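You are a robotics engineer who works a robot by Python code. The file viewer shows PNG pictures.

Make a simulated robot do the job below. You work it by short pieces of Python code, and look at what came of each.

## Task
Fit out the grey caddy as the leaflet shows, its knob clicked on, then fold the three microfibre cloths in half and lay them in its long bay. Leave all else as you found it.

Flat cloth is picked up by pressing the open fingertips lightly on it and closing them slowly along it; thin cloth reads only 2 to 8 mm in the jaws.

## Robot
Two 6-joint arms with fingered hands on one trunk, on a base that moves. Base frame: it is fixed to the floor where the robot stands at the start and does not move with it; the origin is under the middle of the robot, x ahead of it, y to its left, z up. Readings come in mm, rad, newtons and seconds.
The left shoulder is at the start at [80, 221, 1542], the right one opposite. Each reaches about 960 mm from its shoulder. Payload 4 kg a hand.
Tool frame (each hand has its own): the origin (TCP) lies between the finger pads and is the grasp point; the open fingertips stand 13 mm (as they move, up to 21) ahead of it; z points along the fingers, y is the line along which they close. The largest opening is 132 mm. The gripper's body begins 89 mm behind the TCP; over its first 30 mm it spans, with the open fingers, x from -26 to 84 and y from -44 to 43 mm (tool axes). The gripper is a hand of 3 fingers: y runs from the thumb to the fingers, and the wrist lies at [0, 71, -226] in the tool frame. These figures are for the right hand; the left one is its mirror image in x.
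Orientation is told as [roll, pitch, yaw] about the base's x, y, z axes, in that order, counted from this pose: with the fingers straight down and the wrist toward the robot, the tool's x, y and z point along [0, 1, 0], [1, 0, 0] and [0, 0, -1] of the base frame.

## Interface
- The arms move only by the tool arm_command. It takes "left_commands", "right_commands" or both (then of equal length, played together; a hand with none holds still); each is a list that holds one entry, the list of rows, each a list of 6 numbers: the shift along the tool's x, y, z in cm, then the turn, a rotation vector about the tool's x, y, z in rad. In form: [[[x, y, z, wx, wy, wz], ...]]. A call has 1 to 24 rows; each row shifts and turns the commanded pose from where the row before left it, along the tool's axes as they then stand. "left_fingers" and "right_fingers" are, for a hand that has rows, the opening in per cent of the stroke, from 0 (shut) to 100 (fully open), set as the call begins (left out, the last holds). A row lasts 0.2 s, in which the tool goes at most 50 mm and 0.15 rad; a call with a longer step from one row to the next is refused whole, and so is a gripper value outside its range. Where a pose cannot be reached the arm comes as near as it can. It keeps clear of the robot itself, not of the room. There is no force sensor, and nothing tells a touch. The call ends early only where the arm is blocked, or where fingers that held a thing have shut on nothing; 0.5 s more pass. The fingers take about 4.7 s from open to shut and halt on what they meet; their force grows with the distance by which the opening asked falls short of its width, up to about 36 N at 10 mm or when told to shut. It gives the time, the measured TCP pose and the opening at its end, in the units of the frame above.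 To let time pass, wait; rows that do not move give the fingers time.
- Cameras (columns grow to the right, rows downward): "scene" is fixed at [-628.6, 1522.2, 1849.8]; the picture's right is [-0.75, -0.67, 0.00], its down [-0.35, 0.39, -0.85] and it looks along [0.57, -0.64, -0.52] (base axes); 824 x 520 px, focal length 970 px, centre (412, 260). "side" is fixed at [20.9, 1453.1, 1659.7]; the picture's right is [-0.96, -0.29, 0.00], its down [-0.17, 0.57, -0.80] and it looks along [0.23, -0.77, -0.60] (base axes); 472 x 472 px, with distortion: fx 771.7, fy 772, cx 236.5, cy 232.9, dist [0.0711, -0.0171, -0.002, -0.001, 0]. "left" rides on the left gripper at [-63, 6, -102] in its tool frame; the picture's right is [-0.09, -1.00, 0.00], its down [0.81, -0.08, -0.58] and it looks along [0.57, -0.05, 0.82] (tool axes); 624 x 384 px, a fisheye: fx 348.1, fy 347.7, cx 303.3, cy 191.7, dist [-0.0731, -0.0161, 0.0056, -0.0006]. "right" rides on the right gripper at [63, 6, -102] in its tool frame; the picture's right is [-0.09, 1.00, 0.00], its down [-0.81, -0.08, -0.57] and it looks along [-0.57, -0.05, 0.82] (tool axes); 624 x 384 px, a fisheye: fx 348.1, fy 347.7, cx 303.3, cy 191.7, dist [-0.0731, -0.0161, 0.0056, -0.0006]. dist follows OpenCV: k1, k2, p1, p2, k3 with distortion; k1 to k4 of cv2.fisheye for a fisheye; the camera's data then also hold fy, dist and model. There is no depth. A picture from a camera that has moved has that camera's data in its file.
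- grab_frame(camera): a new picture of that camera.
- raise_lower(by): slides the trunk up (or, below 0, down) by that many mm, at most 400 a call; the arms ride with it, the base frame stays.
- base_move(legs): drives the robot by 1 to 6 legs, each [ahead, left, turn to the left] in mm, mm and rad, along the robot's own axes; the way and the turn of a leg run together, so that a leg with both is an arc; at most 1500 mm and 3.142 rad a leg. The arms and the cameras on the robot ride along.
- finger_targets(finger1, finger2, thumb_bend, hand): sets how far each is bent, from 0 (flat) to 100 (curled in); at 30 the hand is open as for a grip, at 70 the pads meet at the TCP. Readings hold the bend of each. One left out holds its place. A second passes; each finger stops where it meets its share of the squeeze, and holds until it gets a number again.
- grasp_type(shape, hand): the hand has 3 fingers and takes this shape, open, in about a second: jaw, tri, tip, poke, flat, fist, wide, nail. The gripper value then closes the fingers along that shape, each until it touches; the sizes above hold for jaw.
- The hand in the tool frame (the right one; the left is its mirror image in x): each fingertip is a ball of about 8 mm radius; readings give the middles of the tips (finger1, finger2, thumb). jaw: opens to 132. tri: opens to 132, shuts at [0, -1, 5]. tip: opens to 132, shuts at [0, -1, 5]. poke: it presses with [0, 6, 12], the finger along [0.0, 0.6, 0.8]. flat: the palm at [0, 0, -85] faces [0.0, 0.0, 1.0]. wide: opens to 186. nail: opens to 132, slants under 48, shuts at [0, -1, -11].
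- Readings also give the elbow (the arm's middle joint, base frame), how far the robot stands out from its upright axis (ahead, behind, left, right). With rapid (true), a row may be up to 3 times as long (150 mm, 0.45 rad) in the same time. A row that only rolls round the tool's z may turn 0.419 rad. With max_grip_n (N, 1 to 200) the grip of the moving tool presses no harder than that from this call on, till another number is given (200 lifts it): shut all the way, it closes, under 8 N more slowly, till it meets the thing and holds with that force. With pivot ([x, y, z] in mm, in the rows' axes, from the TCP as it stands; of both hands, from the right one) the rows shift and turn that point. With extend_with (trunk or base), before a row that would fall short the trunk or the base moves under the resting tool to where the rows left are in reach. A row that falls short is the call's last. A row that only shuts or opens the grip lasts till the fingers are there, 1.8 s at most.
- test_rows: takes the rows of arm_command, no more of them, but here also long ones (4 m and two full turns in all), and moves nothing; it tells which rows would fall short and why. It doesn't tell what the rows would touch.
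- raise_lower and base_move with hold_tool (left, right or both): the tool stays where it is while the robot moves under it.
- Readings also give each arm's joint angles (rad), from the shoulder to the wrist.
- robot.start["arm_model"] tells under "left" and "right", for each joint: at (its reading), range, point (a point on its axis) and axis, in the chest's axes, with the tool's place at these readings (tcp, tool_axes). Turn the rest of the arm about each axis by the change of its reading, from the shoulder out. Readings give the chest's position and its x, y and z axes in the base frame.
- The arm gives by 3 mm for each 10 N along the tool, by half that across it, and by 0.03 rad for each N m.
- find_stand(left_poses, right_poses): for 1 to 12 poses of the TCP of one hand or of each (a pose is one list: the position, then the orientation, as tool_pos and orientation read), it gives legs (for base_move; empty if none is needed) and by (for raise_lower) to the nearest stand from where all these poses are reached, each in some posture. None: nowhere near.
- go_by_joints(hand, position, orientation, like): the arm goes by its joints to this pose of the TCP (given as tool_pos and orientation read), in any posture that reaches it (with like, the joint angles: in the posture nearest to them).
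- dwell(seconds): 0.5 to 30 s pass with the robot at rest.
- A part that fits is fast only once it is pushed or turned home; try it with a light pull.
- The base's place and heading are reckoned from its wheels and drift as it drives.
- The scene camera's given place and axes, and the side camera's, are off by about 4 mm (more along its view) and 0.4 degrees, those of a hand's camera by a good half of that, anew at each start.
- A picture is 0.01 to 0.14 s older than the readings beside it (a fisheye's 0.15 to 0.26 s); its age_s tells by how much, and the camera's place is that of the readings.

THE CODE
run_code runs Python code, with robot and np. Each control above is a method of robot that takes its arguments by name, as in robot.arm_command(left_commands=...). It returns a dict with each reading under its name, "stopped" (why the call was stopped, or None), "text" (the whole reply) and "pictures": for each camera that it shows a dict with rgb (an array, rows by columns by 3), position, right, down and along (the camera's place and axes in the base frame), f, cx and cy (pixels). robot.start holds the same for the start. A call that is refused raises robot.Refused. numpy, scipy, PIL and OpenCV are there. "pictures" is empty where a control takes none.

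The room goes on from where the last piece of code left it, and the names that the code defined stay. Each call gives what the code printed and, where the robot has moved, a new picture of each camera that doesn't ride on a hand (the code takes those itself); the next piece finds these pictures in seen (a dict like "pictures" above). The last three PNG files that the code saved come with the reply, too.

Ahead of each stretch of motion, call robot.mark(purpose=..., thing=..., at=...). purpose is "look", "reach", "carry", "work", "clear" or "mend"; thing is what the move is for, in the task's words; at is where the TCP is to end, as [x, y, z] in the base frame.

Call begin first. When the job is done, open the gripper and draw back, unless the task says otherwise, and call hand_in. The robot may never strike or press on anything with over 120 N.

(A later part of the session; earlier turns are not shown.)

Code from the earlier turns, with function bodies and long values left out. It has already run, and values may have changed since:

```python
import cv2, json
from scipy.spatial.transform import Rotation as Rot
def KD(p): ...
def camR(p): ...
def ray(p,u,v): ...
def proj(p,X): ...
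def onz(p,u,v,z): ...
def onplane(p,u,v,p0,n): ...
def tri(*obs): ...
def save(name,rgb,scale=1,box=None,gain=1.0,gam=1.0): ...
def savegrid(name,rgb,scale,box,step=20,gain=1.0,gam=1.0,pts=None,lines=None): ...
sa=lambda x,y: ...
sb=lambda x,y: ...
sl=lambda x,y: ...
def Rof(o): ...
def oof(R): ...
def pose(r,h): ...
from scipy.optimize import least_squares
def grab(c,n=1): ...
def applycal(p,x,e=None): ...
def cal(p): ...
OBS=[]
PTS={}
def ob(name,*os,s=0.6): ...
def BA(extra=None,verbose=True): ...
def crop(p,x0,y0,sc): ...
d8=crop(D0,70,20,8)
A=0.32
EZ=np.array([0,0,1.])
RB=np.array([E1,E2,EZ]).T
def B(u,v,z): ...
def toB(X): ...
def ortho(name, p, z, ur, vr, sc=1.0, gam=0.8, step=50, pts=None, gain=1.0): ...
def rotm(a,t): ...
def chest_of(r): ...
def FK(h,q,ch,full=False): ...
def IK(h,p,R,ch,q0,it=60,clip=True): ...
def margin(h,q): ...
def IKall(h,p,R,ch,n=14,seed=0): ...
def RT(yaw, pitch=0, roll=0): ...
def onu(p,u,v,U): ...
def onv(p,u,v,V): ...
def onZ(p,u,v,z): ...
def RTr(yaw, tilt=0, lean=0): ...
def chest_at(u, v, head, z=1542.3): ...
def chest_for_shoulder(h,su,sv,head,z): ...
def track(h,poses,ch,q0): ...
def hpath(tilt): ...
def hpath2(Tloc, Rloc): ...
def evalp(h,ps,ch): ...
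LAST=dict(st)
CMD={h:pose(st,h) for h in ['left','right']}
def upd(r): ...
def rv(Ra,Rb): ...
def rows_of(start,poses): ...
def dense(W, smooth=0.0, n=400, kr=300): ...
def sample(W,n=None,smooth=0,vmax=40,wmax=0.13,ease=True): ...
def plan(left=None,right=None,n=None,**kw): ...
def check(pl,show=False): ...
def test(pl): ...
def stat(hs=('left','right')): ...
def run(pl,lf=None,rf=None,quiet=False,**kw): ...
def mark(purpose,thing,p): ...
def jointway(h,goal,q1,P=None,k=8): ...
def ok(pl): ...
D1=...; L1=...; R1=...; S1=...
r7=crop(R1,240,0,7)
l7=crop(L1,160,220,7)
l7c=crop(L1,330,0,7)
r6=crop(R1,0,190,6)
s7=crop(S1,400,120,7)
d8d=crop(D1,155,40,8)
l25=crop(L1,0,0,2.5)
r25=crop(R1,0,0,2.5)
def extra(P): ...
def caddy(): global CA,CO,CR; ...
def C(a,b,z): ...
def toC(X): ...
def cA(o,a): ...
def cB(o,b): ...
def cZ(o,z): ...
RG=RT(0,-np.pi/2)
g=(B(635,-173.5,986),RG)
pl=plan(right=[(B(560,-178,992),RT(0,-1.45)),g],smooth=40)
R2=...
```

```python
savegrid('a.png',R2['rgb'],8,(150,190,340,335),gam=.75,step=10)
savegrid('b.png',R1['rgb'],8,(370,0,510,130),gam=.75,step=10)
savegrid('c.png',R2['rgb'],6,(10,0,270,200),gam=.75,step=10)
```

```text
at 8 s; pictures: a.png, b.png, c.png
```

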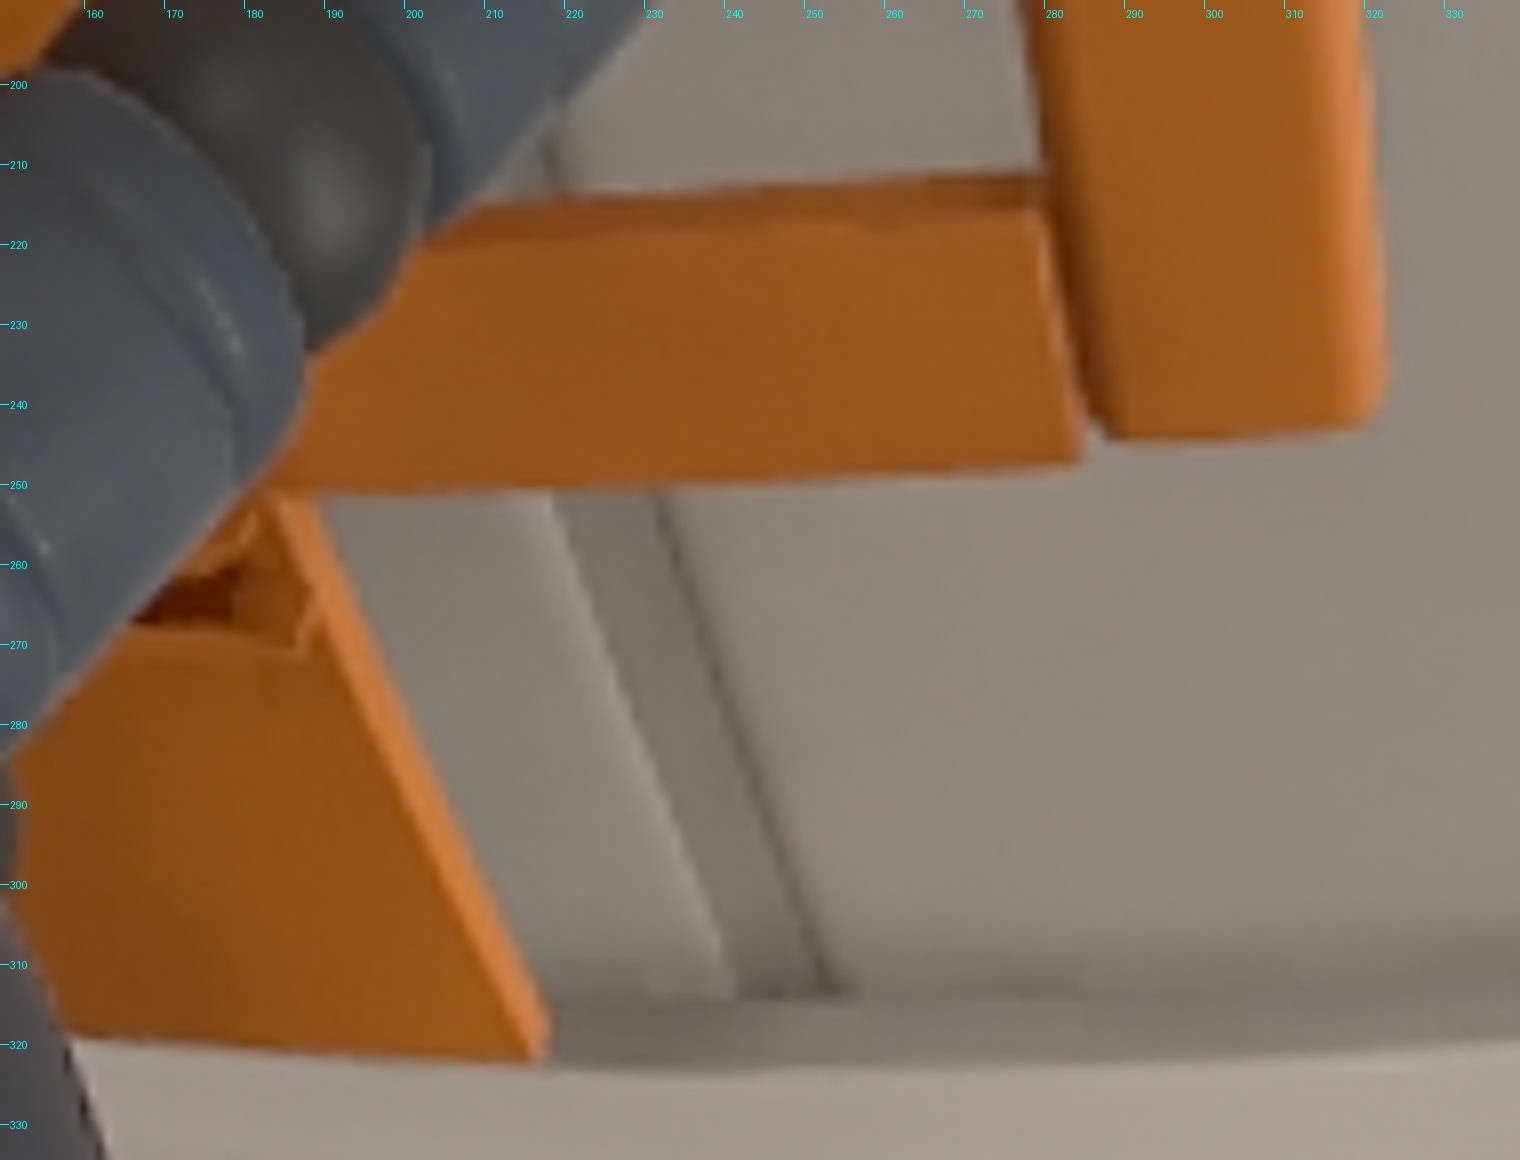

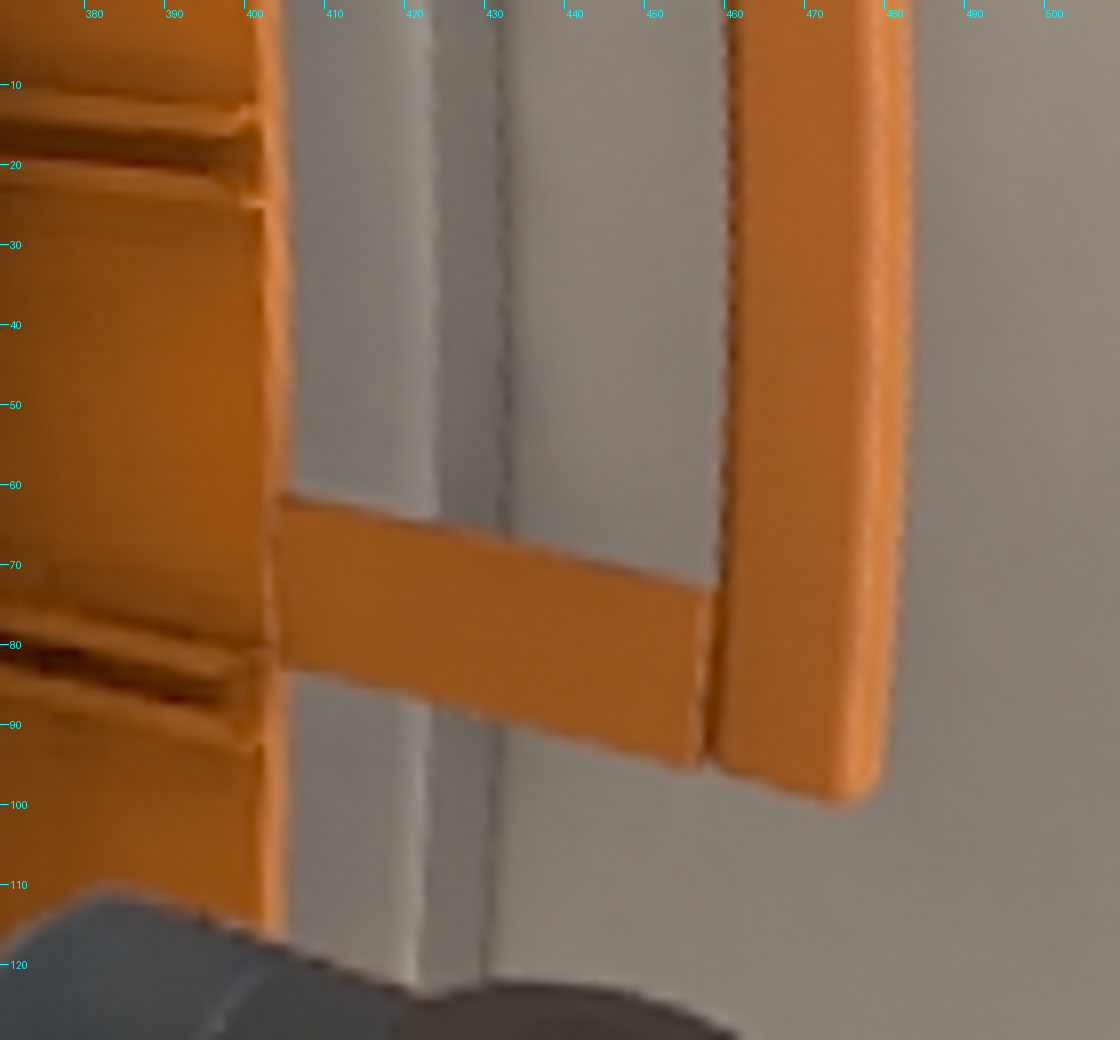

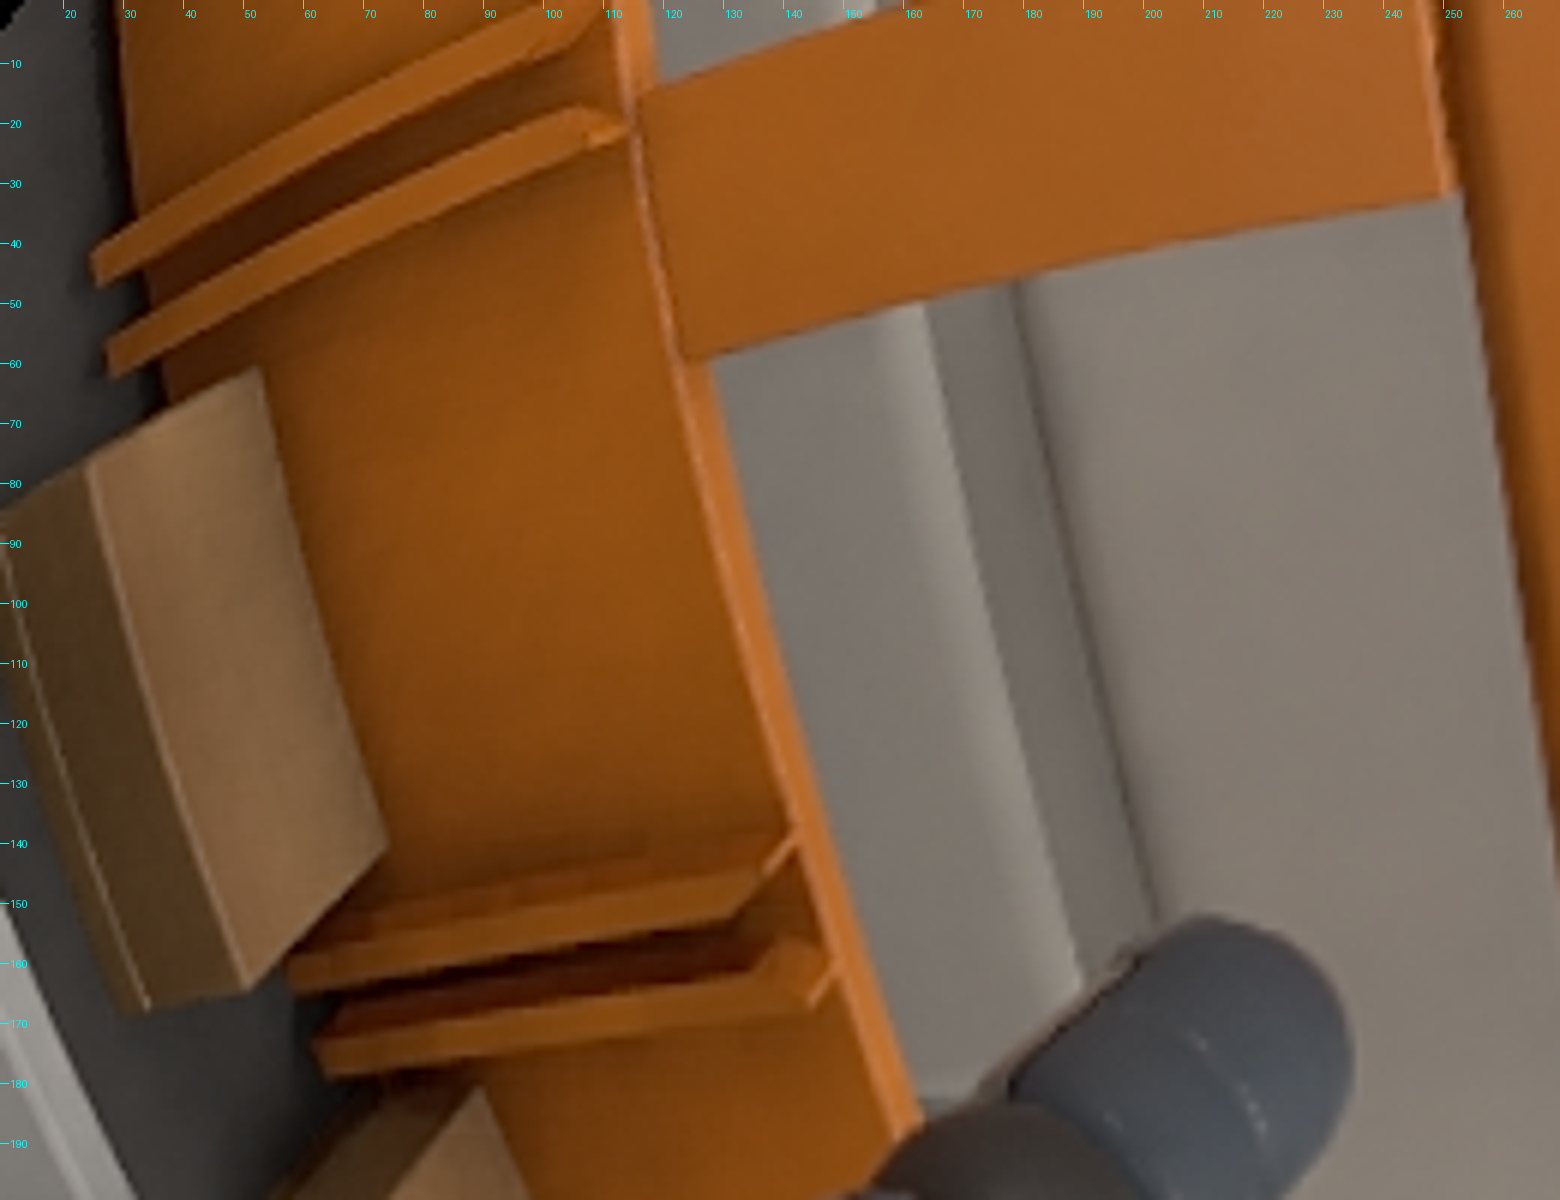

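```python
q8=crop(R2,150,190,8); p8=crop(R1,370,0,8); q6=crop(R2,10,0,6); q25=crop(R2,0,0,2.5)
ob('pTO',q8(1084,462),p8(697,770)); ob('pTI',q8(1037,209),p8(701,592)); ob('pBO',q8(268,492),p8(276,667))
ob('rib2B',q6(811,1003),p8(244,204)); ob('rib3B',q8(299,652),p8(245,749)); 
ob('Lfar',q8(541,1045))
ob('barE',q8(1350,430),p8(846,805),s=1.2)
ob('slotb1',q25(53,786),r7(440,390),s=1.5)
OBS[:]=[o for o in OBS if o[1] not in('slotb1','hfar')]
BA(extra); caddy()
for n in ['pTO','pTI','pBO','rib2B','rib3B','barE','Lfar','Lnear','hnear','cNL','cFR']: print(n,toB(PTS[n]).round(1))
print('bottom edge',[onZ(*q6(*q),842.5) for q in [(120,30),(132,190),(165,390)]])
print('rib bottoms',[onZ(*q6(*q),842.5) for q in [(88,256),(98,290),(102,345),(113,380),(288,960),(296,996),(313,1042),(327,1079)]])
print('top front edge',[onZ(*q6(*q),909) for q in [(613,20),(672,370),(790,820),(893,1135)]],onZ(*q8(531,1063),909))
print('top back edge',[onZ(*q6(*q),909) for q in [(652,20),(712,370),(826,840),(922,1115)]],onZ(*q8(552,1025),909))
print('bar',[onu(*q25(*q),672) for q in [(626,5),(765,5),(668,300),(790,300),(703,520),(803,520)]])
```

```text
cost 21.993068715626862 401
scene [-2.9  1.8 -2.8] [-0.002  0.007 -0.001]
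side [ 0.7 -0.5  0.4] [-0.005 -0.003  0.001]
left [ 0.3  2.7 -0. ] [ 0.    -0.001 -0.   ]
right [ 1.3 -0.8 -0. ] [ 0.004  0.001 -0.   ]
  big ('scene', 's3', array([1.4, 0.4]))
pTO [ 674.9 -245.9  971.8]
pTI [ 673.9 -221.8  971.7]
pBO [ 676.6 -247.   907.7]
rib2B [ 666.5 -180.1  910.3]
rib3B [ 668.4 -256.8  908.6]
barE [ 676.7 -246.   991.1]
Lfar [ 675.5 -321.4  909. ]
Lnear [677.9 -24.1 909.1]
hnear [681.2 -98.1 993.8]
cNL [585.3 -22.2 910.2]
cFR [ 290.7 -327.6  910.2]
bottom edge [array([681.6, -68.6, 842.5]), array([681. , -87.2, 842.5]), array([ 680.9, -109.8,  842.5])]
rib bottoms [array([672.7, -92.1, 842.5]), array([673.4, -96.1, 842.5]), array([ 672.6, -101.8,  842.5]), array([ 673.3, -105.9,  842.5]), array([ 674. , -170.5,  842.5]), array([ 673.1, -174.2,  842.5]), array([ 672.8, -179.5,  842.5]), array([ 672.5, -183.8,  842.5])]
top front edge [array([675.2, -95.9, 909. ]), array([ 674.7, -126.7,  909. ]), array([ 674.7, -167.1,  909. ]), array([ 674.2, -198.5,  909. ])] [ 672.  -319.9  909. ]
top back edge [array([681.6, -96.7, 909. ]), array([ 681.1, -128.5,  909. ]), array([ 679.6, -171.5,  909. ]), array([ 680.5, -200.7,  909. ])] [ 679.1 -323.5  909. ]
bar [array([ 672. , -113. ,  973.7]), array([ 672. , -115.8,  995.5]), array([ 672. , -166.4,  973.7]), array([ 672. , -168.6,  994.9]), array([ 672. , -215. ,  973.7]), array([ 672. , -216.9,  993.9])]
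at 8 s; pictures: none, as the robot has not moved
```

```python
def rebase(*hs):
    for h in hs or ('left','right'): CMD[h]=pose(LAST,h)
def hold(h,n=1): return {h:[CMD[h]]*n}
rebase()
g=(B(673.2,-173.9,983.3),RT(-0.008,-np.pi/2))
mark('reach','long divider with handle',g[0])
run(plan(right=[g],vmax=18))
R3=grab('right',6); st3=dict(LAST)
run(hold('right'),rf=0,max_grip_n=30)
print(LAST['right_fingertips'])
R4=grab('right',6); st4=dict(LAST)
savegrid('a.png',R3['rgb'],2,(0,0,624,384),gam=.75); savegrid('b.png',R4['rgb'],2,(0,0,624,384),gam=.75)
```

```text
right at [ 672.9 -173.8  983.3] err [-0.3  0.1  0. ] rot err [-0.004 -0.002  0.006] open 46.8 q [-0.46  0.24  1.05 -0.27 -0.43  0.34]
t 9.4 chest [3.3, 0.7, 1542.3] stopped None
right at [ 673.2 -173.9  983.2] err [-0.   0.  -0.1] rot err [-0.004 -0.002  0.005] open 18.8 q [-0.46  0.24  1.05 -0.28 -0.43  0.34]
t 11.6 chest [3.4, 0.6, 1542.3] stopped None
[[11.5, 14.7, 5.4], [-12.2, 15.4, 4.8], [-0.4, -17.8, 2.8]]
at 12 s; pictures: scene, side, a.png, b.png
```

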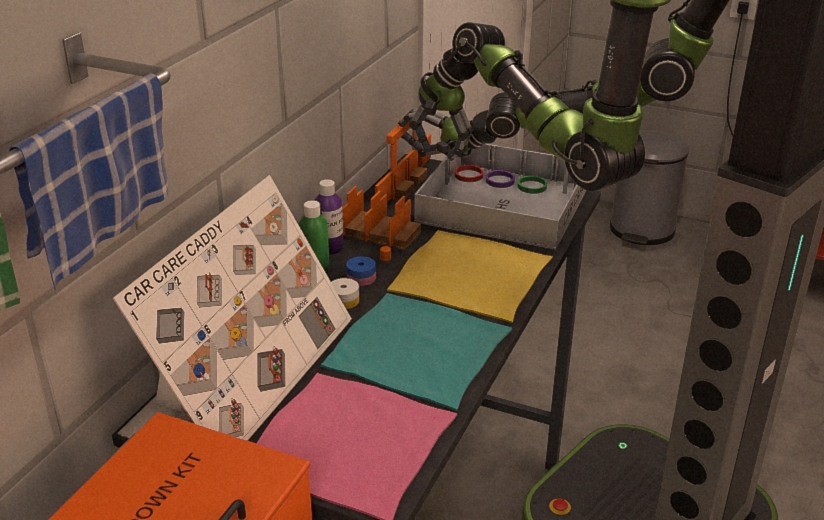

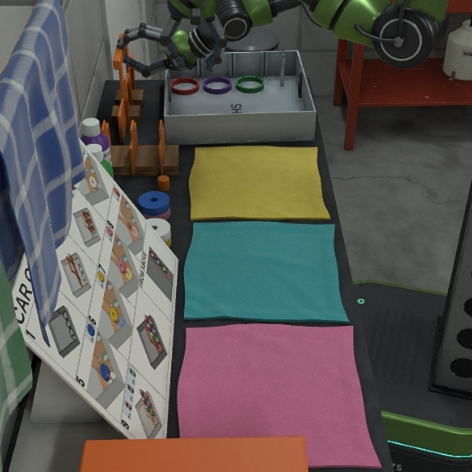

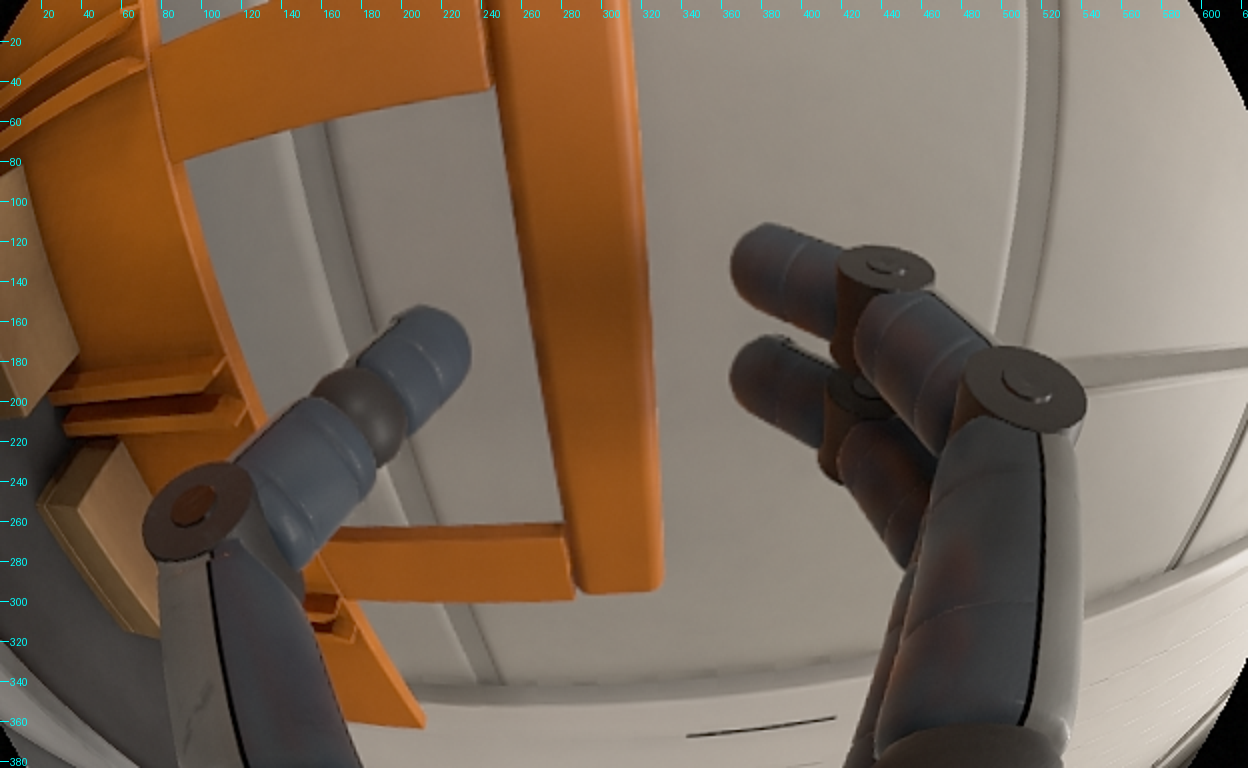

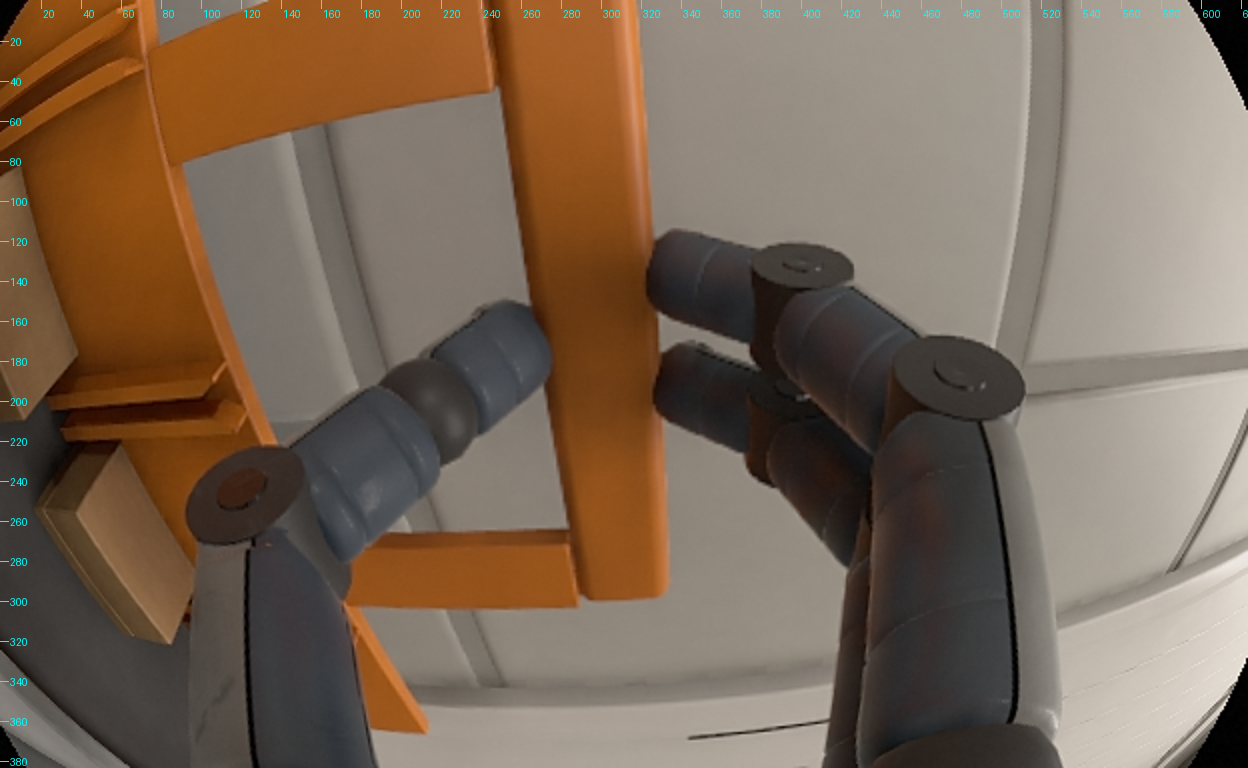

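```python
rebase('right'); pG,RGr=CMD['right']
g=(pG+[0,0,45],RGr)
mark('carry','long divider with handle',C(0,-45,1060))
run(plan(right=[g],vmax=15))
print(LAST['right_fingertips'])
R5=grab('right',8); st5=dict(LAST); L5=grab('left',8)
save('a.png',np.abs(R5['rgb']-R4['rgb'])*2,2); savegrid('b.png',R5['rgb'],2,(0,0,624,384),gam=.75); savegrid('c.png',L5['rgb'],2,(0,0,624,384),gam=.75)
```

```text
right at [ 672.8 -174.  1028.8] err [-0.3 -0.1  0.6] rot err [-0.001  0.002  0.001] open 18.8 q [-0.46  0.19  1.25 -0.2  -0.58  0.26]
t 13.0 chest [3.3, 0.5, 1542.3] stopped None
[[11.8, 16.1, 5.2], [-11.8, 15.4, 4.9], [-0.4, -17.8, 2.8]]
at 13 s; pictures: scene, side, a.png, b.png, c.png
```

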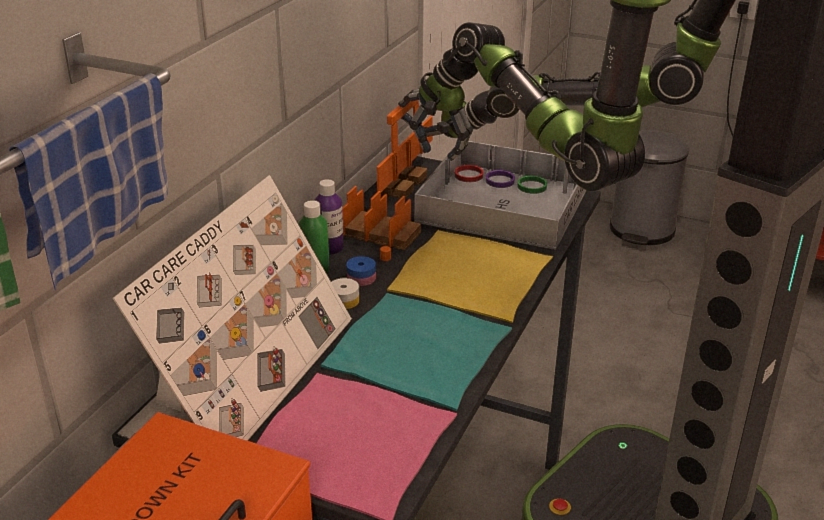

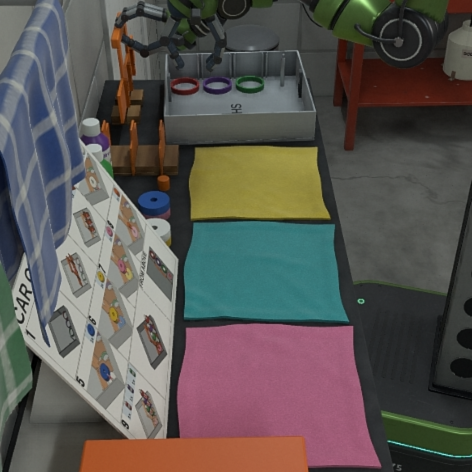

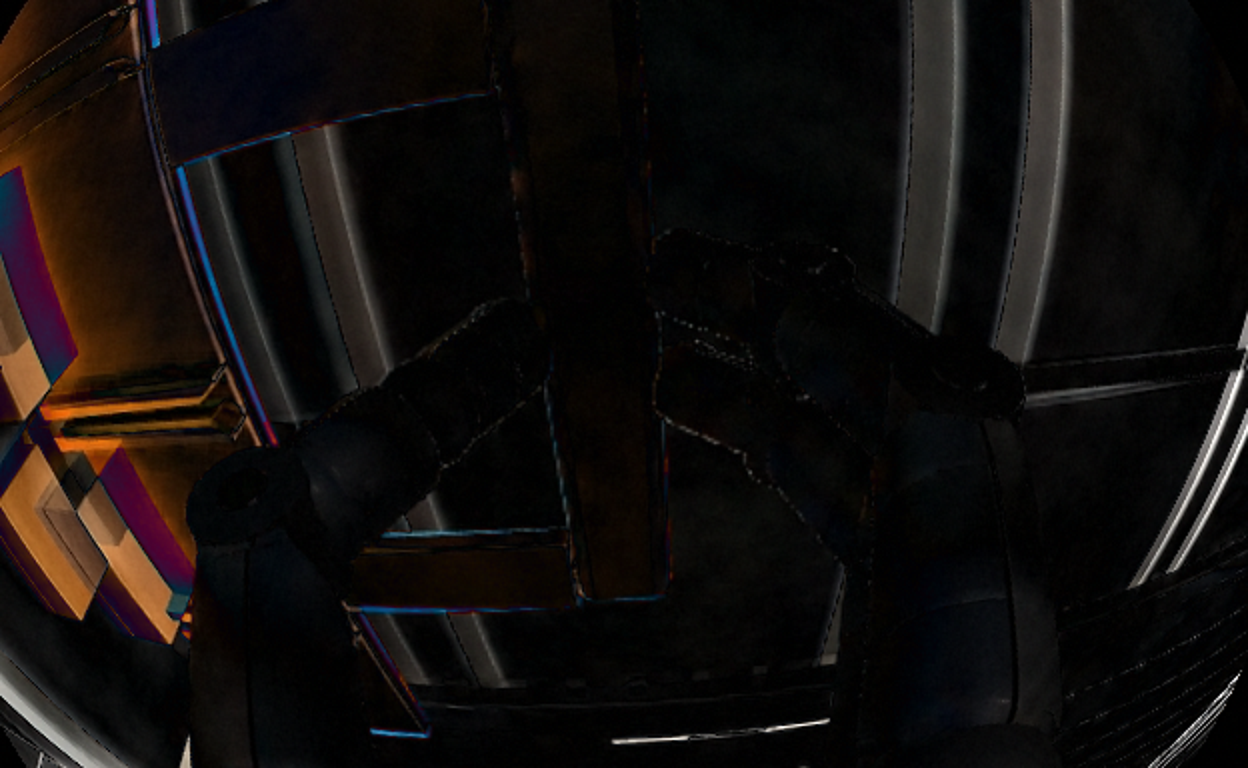

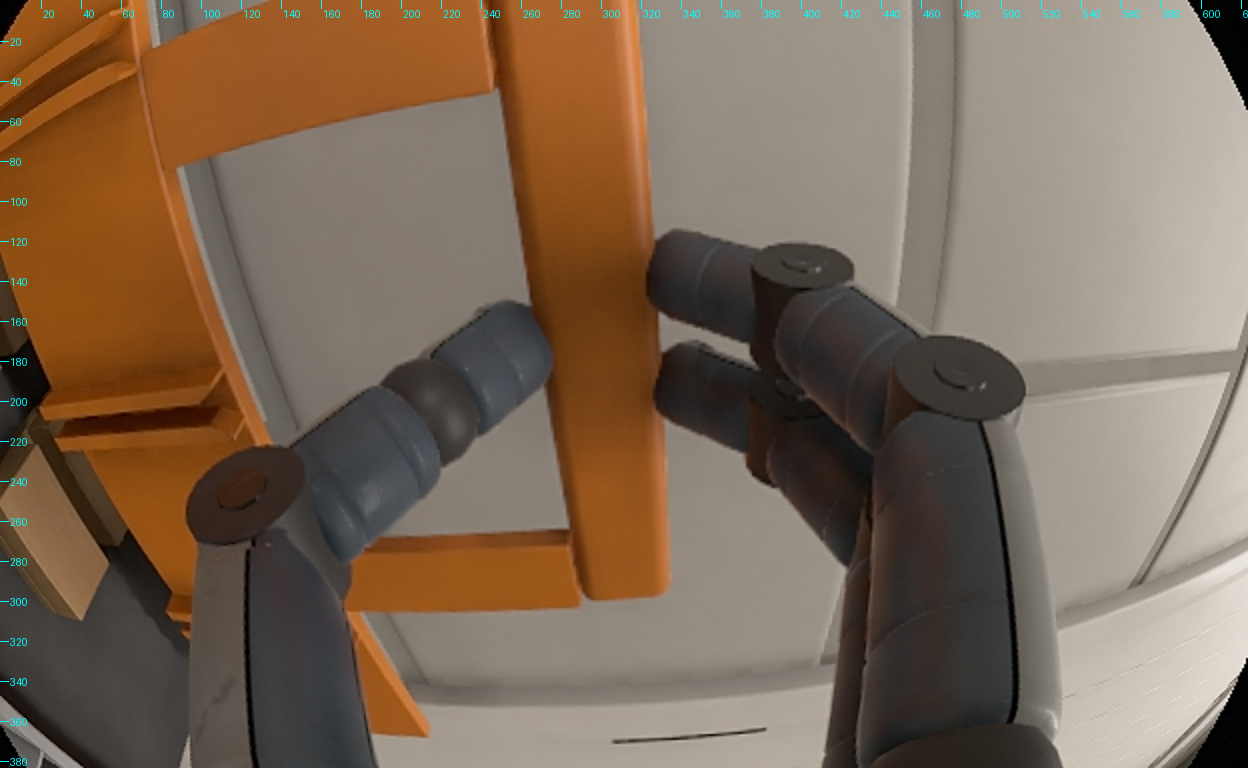

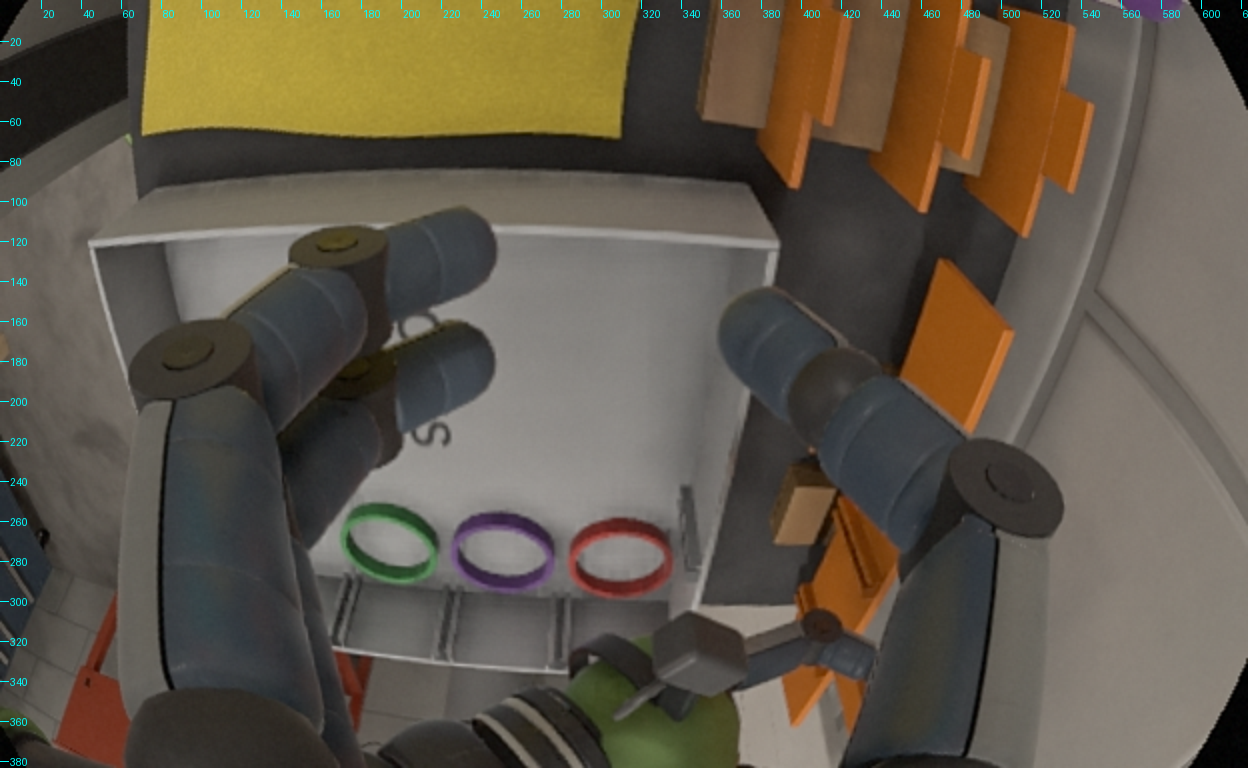

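```python
def chroma(p):
    a=np.asarray(p['rgb'],np.float32); return (a[...,0]-a[...,2])/(a[...,0]+a[...,2]+10)
def sub(im,uv): 
    uv=np.asarray(uv,np.float32); return cv2.remap(im,uv[...,0].reshape(1,-1),uv[...,1].reshape(1,-1),cv2.INTER_LINEAR,borderMode=cv2.BORDER_REPLICATE).reshape(uv.shape[:-1])
def edgepts(p,T,segs,rng=5,im=None,thr=0.08):
    # segs: (a,b,inside point) in model frame; returns (model pt, direction, pixel) where orange ends
    c=cal(p); im=cv2.GaussianBlur(chroma(p) if im is None else im,(0,0),0.6); out=[]
    for a,b,ins in segs:
        a=np.array(a,float); b=np.array(b,float)
        for t in np.linspace(0,1,7):
            X=a+(b-a)*t; W=lambda x:T[0]+T[1]@x
            u=proj(c,W(X)); d=proj(c,W(X+(b-a)*.01))-u; d/=np.linalg.norm(d); n=np.array([-d[1],d[0]])
            if n@(proj(c,W(X+np.array(ins)))-u)>0: n=-n
            if not(3<u[0]<im.shape[1]-4 and 3<u[1]<im.shape[0]-4): continue
            s=np.arange(-rng,rng+.01,.25); g=np.mean([sub(im,u+d*k+s[:,None]*n) for k in(-1,0,1)],0)
            dg=-(g[4:]-g[:-4]); i=np.argmax(dg)
            if dg[i]<thr or i==0 or i==len(dg)-1: continue
            w=np.clip(dg-dg[i]*.5,0,None); w[np.abs(np.arange(len(dg))-i)>8]=0
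            out.append((X,u+n*(w@s[2:-2]/w.sum()),n,p))
    return out
def fitpose(views,T,segs,prior=(3,3,3,.03,.03,.03),rngs=(6,3,2),piv=np.zeros(3)):
    T0=T
    mk=lambda x:(T0[0]+T0[1]@(x[:3]+piv-Rot.from_rotvec(x[3:]).apply(piv)),T0[1]@Rot.from_rotvec(x[3:]).as_matrix())
    x=np.zeros(6)
    for rng in rngs:
        Es=[(cal(p),edgepts(p,mk(x),sg,rng)) for p,sg in zip(views,segs)]
        Es=[(c,np.array([e[0] for e in E]),np.array([e[1] for e in E]),np.array([e[2] for e in E])) for c,E in Es if E]
        def f(x):
            T=mk(x); return np.concatenate([((proj(c,T[0]+X@T[1].T)-U)*N).sum(1)/.5 for c,X,U,N in Es]+[x/np.array(prior)])
        s=least_squares(f,x,loss='soft_l1',x_scale=np.array(prior)); x=s.x
    sd=np.sqrt(np.diag(np.linalg.inv(s.jac.T@s.jac)))
    print('n',[len(e[1]) for e in Es],'rms px %.2f'%(np.sqrt(np.mean(s.fun[:-6]**2))*.5),'x',x.round(3),'sd',sd.round(3))
    return mk(x)
def overlay(name,p,T,segs,scale=2.5,box=None,gam=.75):
    c=cal(p); box=box or (0,0,p['rgb'].shape[1],p['rgb'].shape[0])
    savegrid(name,p['rgb'],scale,box,gam=gam,lines=[proj(c,T[0]+np.linspace(np.array(s[0],float),np.array(s[1],float),12)@T[1].T) for s in segs])
TL0=(B(677.7,-173.9,849),RB@rotm(EZ,-np.pi/2-.008))
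hl=149.3
segR=[((-47.3,-3,65),(-47.3,-3,118),(-1,0,0)),   # near post, inner edge
      ((47.9,3,85),(47.9,3,118),(1,0,0)),((72.3,-3,66),(72.3,-3,118),(-1,0,0)),
      ((-44,3,60),(2,3,60),(0,0,-1)),((80,3,60),(145,3,60),(0,0,-1)),((hl,-3,33),(hl,-3,56),(-1,0,0)),
      ((-40,-6,124.3),(-8,-6,124.3),(0,0,1)),((18,-6,124.3),(44,-6,124.3),(0,0,1)),
      ((-60,-6,144.5),(-28,-6,144.5),(0,0,-1)),((28,-6,144.5),(62,-6,144.5),(0,0,-1)),((-72,3,70),(-72,3,85),(1,0,0))]
for p in [R2,R3]: fitpose([p],TL0,[segR])
overlay('a.png',R3,TL0,segR); overlay('b.png',R2,TL0,segR)
```

```text
n [61] rms px 0.22 x [-0.607 -0.262  0.828  0.022  0.006  0.012] sd [0.14  0.286 0.069 0.004 0.001 0.002]
n [60] rms px 0.23 x [-0.066 -0.546 -0.675 -0.012  0.005  0.01 ] sd [0.11  0.228 0.044 0.003 0.001 0.001]
at 13 s; pictures: a.png, b.png
```

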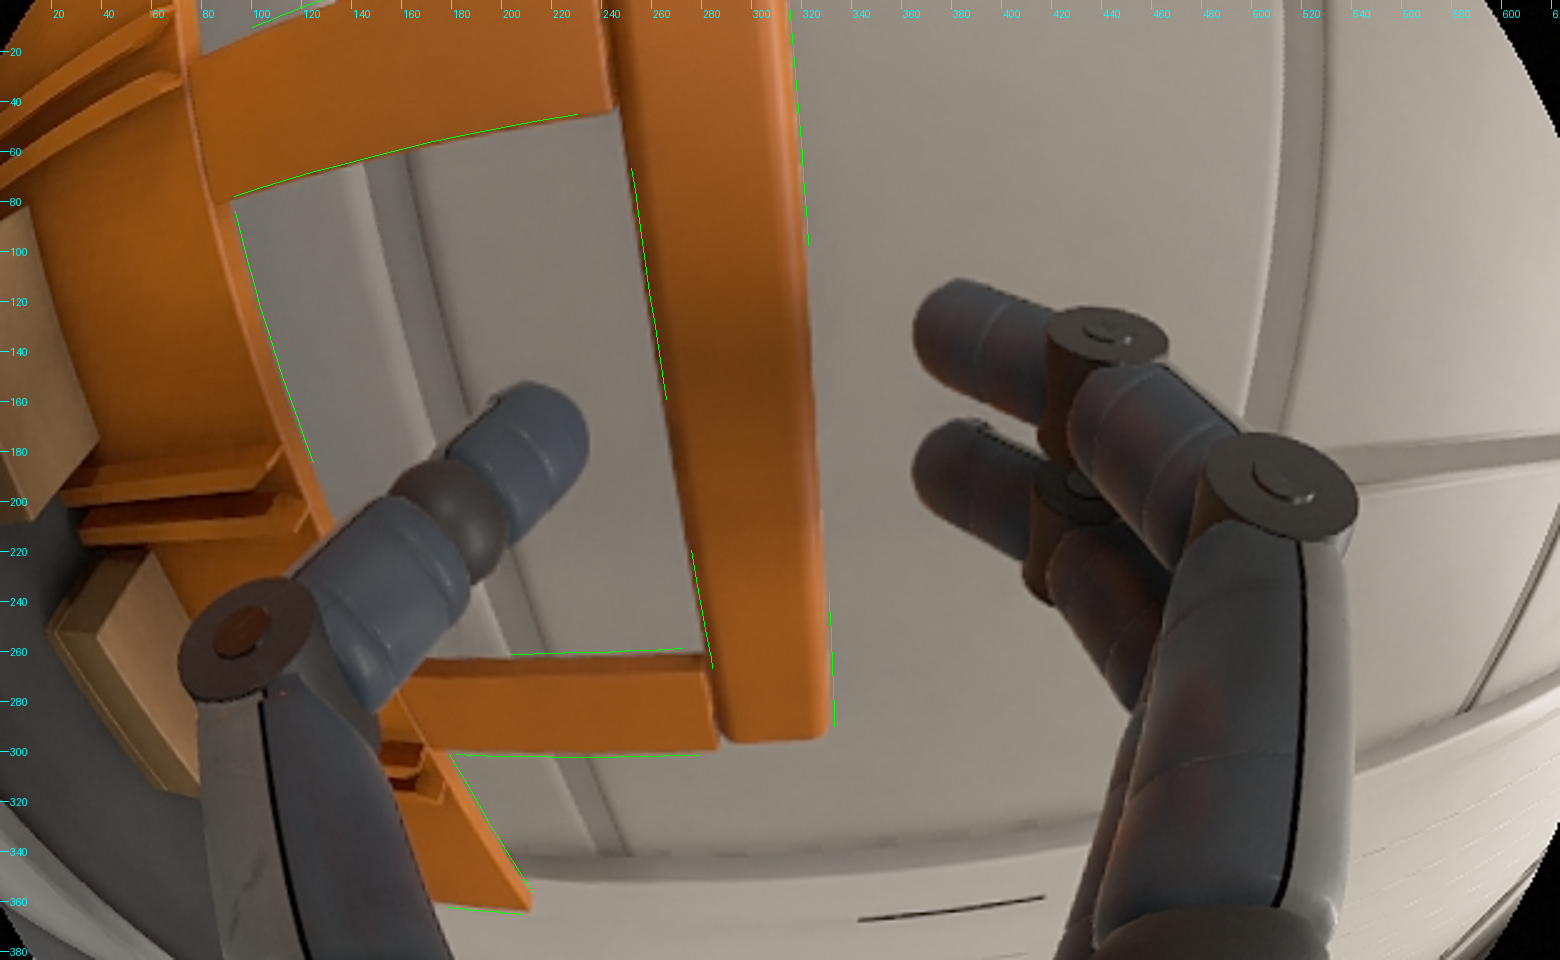

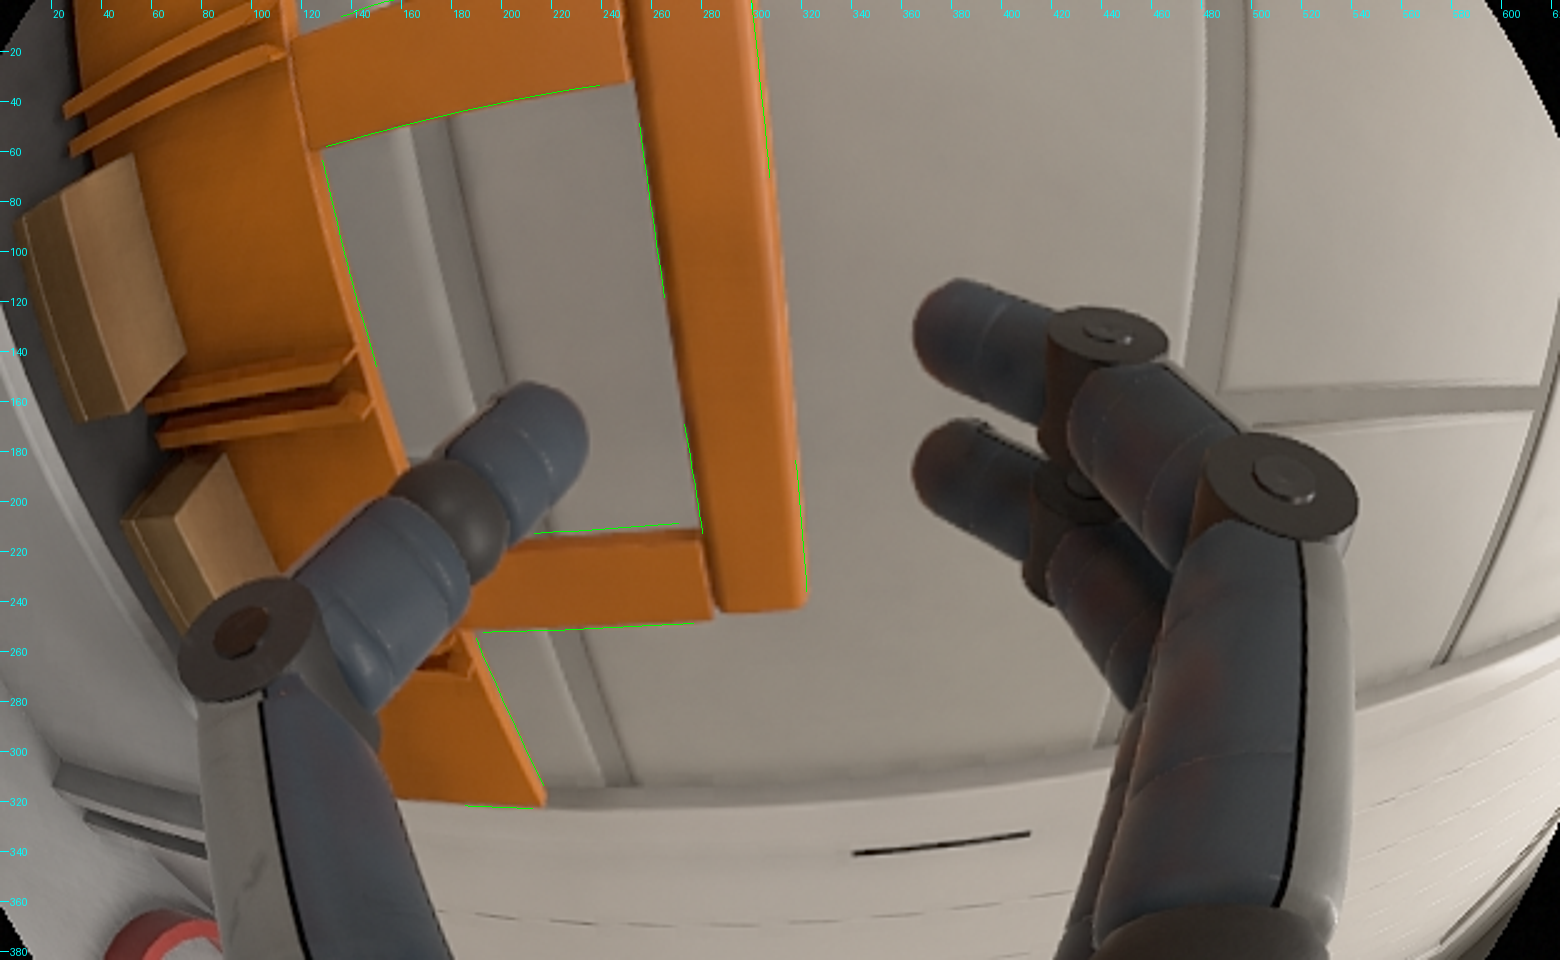

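```python
def Tm(a,b): return (a[0]+a[1]@b[0],a[1]@b[1])
def Ti(a): return (-a[1].T@a[0],a[1].T)
T3=fitpose([R3],TL0,[segR]); bias=Tm(Ti(T3),TL0)
H3=pose(st3,'right'); H5=pose(st5,'right')
segR[1]=((47.9,3,92),(47.9,3,118),(1,0,0)); segR[2]=((72.3,-3,72),(72.3,-3,118),(-1,0,0)); segR[4]=((95,3,60),(145,3,60),(0,0,-1)); segR[5]=((hl,-3,42),(hl,-3,56),(-1,0,0))
segR[6]=((-40,-6,124.3),(-14,-6,124.3),(0,0,1))
T3=fitpose([R3],TL0,[segR]); bias=Tm(Ti(T3),TL0)
T5=Tm(fitpose([R5],Tm(H5,Tm(Ti(H3),T3)),[segR],piv=np.array([0,0,134.])),bias)
print(toB(T5[0]),Rot.from_matrix(TL0[1].T@T5[1]).as_rotvec())
print('left view near corners: pred',proj(cal(L5),T5[0]+np.array([[-hl,-3,0],[-hl,0,60]])@T5[1].T))
savegrid('a.png',L5['rgb'],8,(430,110,530,230),gam=.75,step=10,pts=proj(cal(L5),T5[0]+np.array([[-hl,-3,0],[-hl,3,0],[-hl,-3,60],[-hl,3,60]])@T5[1].T))
INH=Tm(Ti(H5),T5)
def handfor(T): return Tm(T,Ti(INH))
def Tdiv(u,v,z,th): return (B(u,v,z),RB@rotm(EZ,-np.pi/2+th))
Tgoal=lambda z:(C(0,-41,z),CR)
W=[handfor(Tdiv(672,-174,922,0)),handfor(Tdiv(620,-178,930,.2)),handfor(Tdiv(560,-188,930,.62)),handfor(Tdiv(490,-203,930,1.15)),handfor(Tgoal(921))]
rebase('right'); pl=plan(right=W,smooth=30,wmax=.11,vmax=30); check(pl,True); print(ok(pl))
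```

```text
n [60] rms px 0.23 x [-0.066 -0.546 -0.675 -0.012  0.005  0.01 ] sd [0.11  0.228 0.044 0.003 0.001 0.001]
n [61] rms px 0.22 x [-0.042 -0.568 -0.675 -0.012  0.004  0.009] sd [0.109 0.228 0.044 0.003 0.001 0.001]
n [62] rms px 0.21 x [-0.176 -2.353  1.014 -0.023 -0.002  0.004] sd [0.083 0.237 0.043 0.003 0.001 0.001]
[ 672.063 -174.251  895.6  ] [-0.024 -0.003  0.004]
left view near corners: pred [[471.699 131.842]
 [506.647 168.725]]
right rows 17 margin 0.15 max dq 0.27 end q [ 0.13  0.32  1.13  0.81 -1.86 -1.98] wrist max u 447
    [ 670. -174. 1045.] [-0.45  0.18  1.3  -0.18 -0.61  0.23]
    [ 647. -176. 1059.] [-0.41  0.1   1.44 -0.   -0.64  0.  ]
    [ 620. -178. 1062.] [-0.35  0.03  1.53  0.21 -0.68 -0.27]
    [ 603. -181. 1063.] [-0.28  0.    1.56  0.4  -0.74 -0.52]
    [ 588. -184. 1063.] [-0.21 -0.01  1.58  0.56 -0.82 -0.74]
    [ 573. -187. 1063.] [-0.15 -0.01  1.58  0.68 -0.92 -0.93]
    [ 558. -190. 1063.] [-0.08 -0.01  1.57  0.76 -1.03 -1.08]
    [ 544. -193. 1063.] [-0.03  0.01  1.55  0.82 -1.15 -1.21]
    [ 530. -196. 1063.] [ 0.02  0.04  1.52  0.86 -1.26 -1.33]
    [ 516. -199. 1063.] [ 0.06  0.07  1.49  0.88 -1.37 -1.43]
    [ 502. -202. 1063.] [ 0.09  0.1   1.45  0.9  -1.47 -1.52]
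    [ 488. -206. 1063.] [ 0.11  0.14  1.4   0.9  -1.57 -1.61]
    [ 476. -209. 1061.] [ 0.12  0.18  1.34  0.89 -1.65 -1.7 ]
    [ 465. -212. 1059.] [ 0.13  0.23  1.27  0.87 -1.72 -1.79]
    [ 453. -215. 1057.] [ 0.13  0.27  1.2   0.85 -1.79 -1.88]
    [ 444. -217. 1055.] [ 0.13  0.3   1.15  0.82 -1.83 -1.95]
    [ 439. -218. 1054.] [ 0.13  0.32  1.13  0.81 -1.86 -1.98]
True
at 13 s; pictures: scene, side, a.png
```

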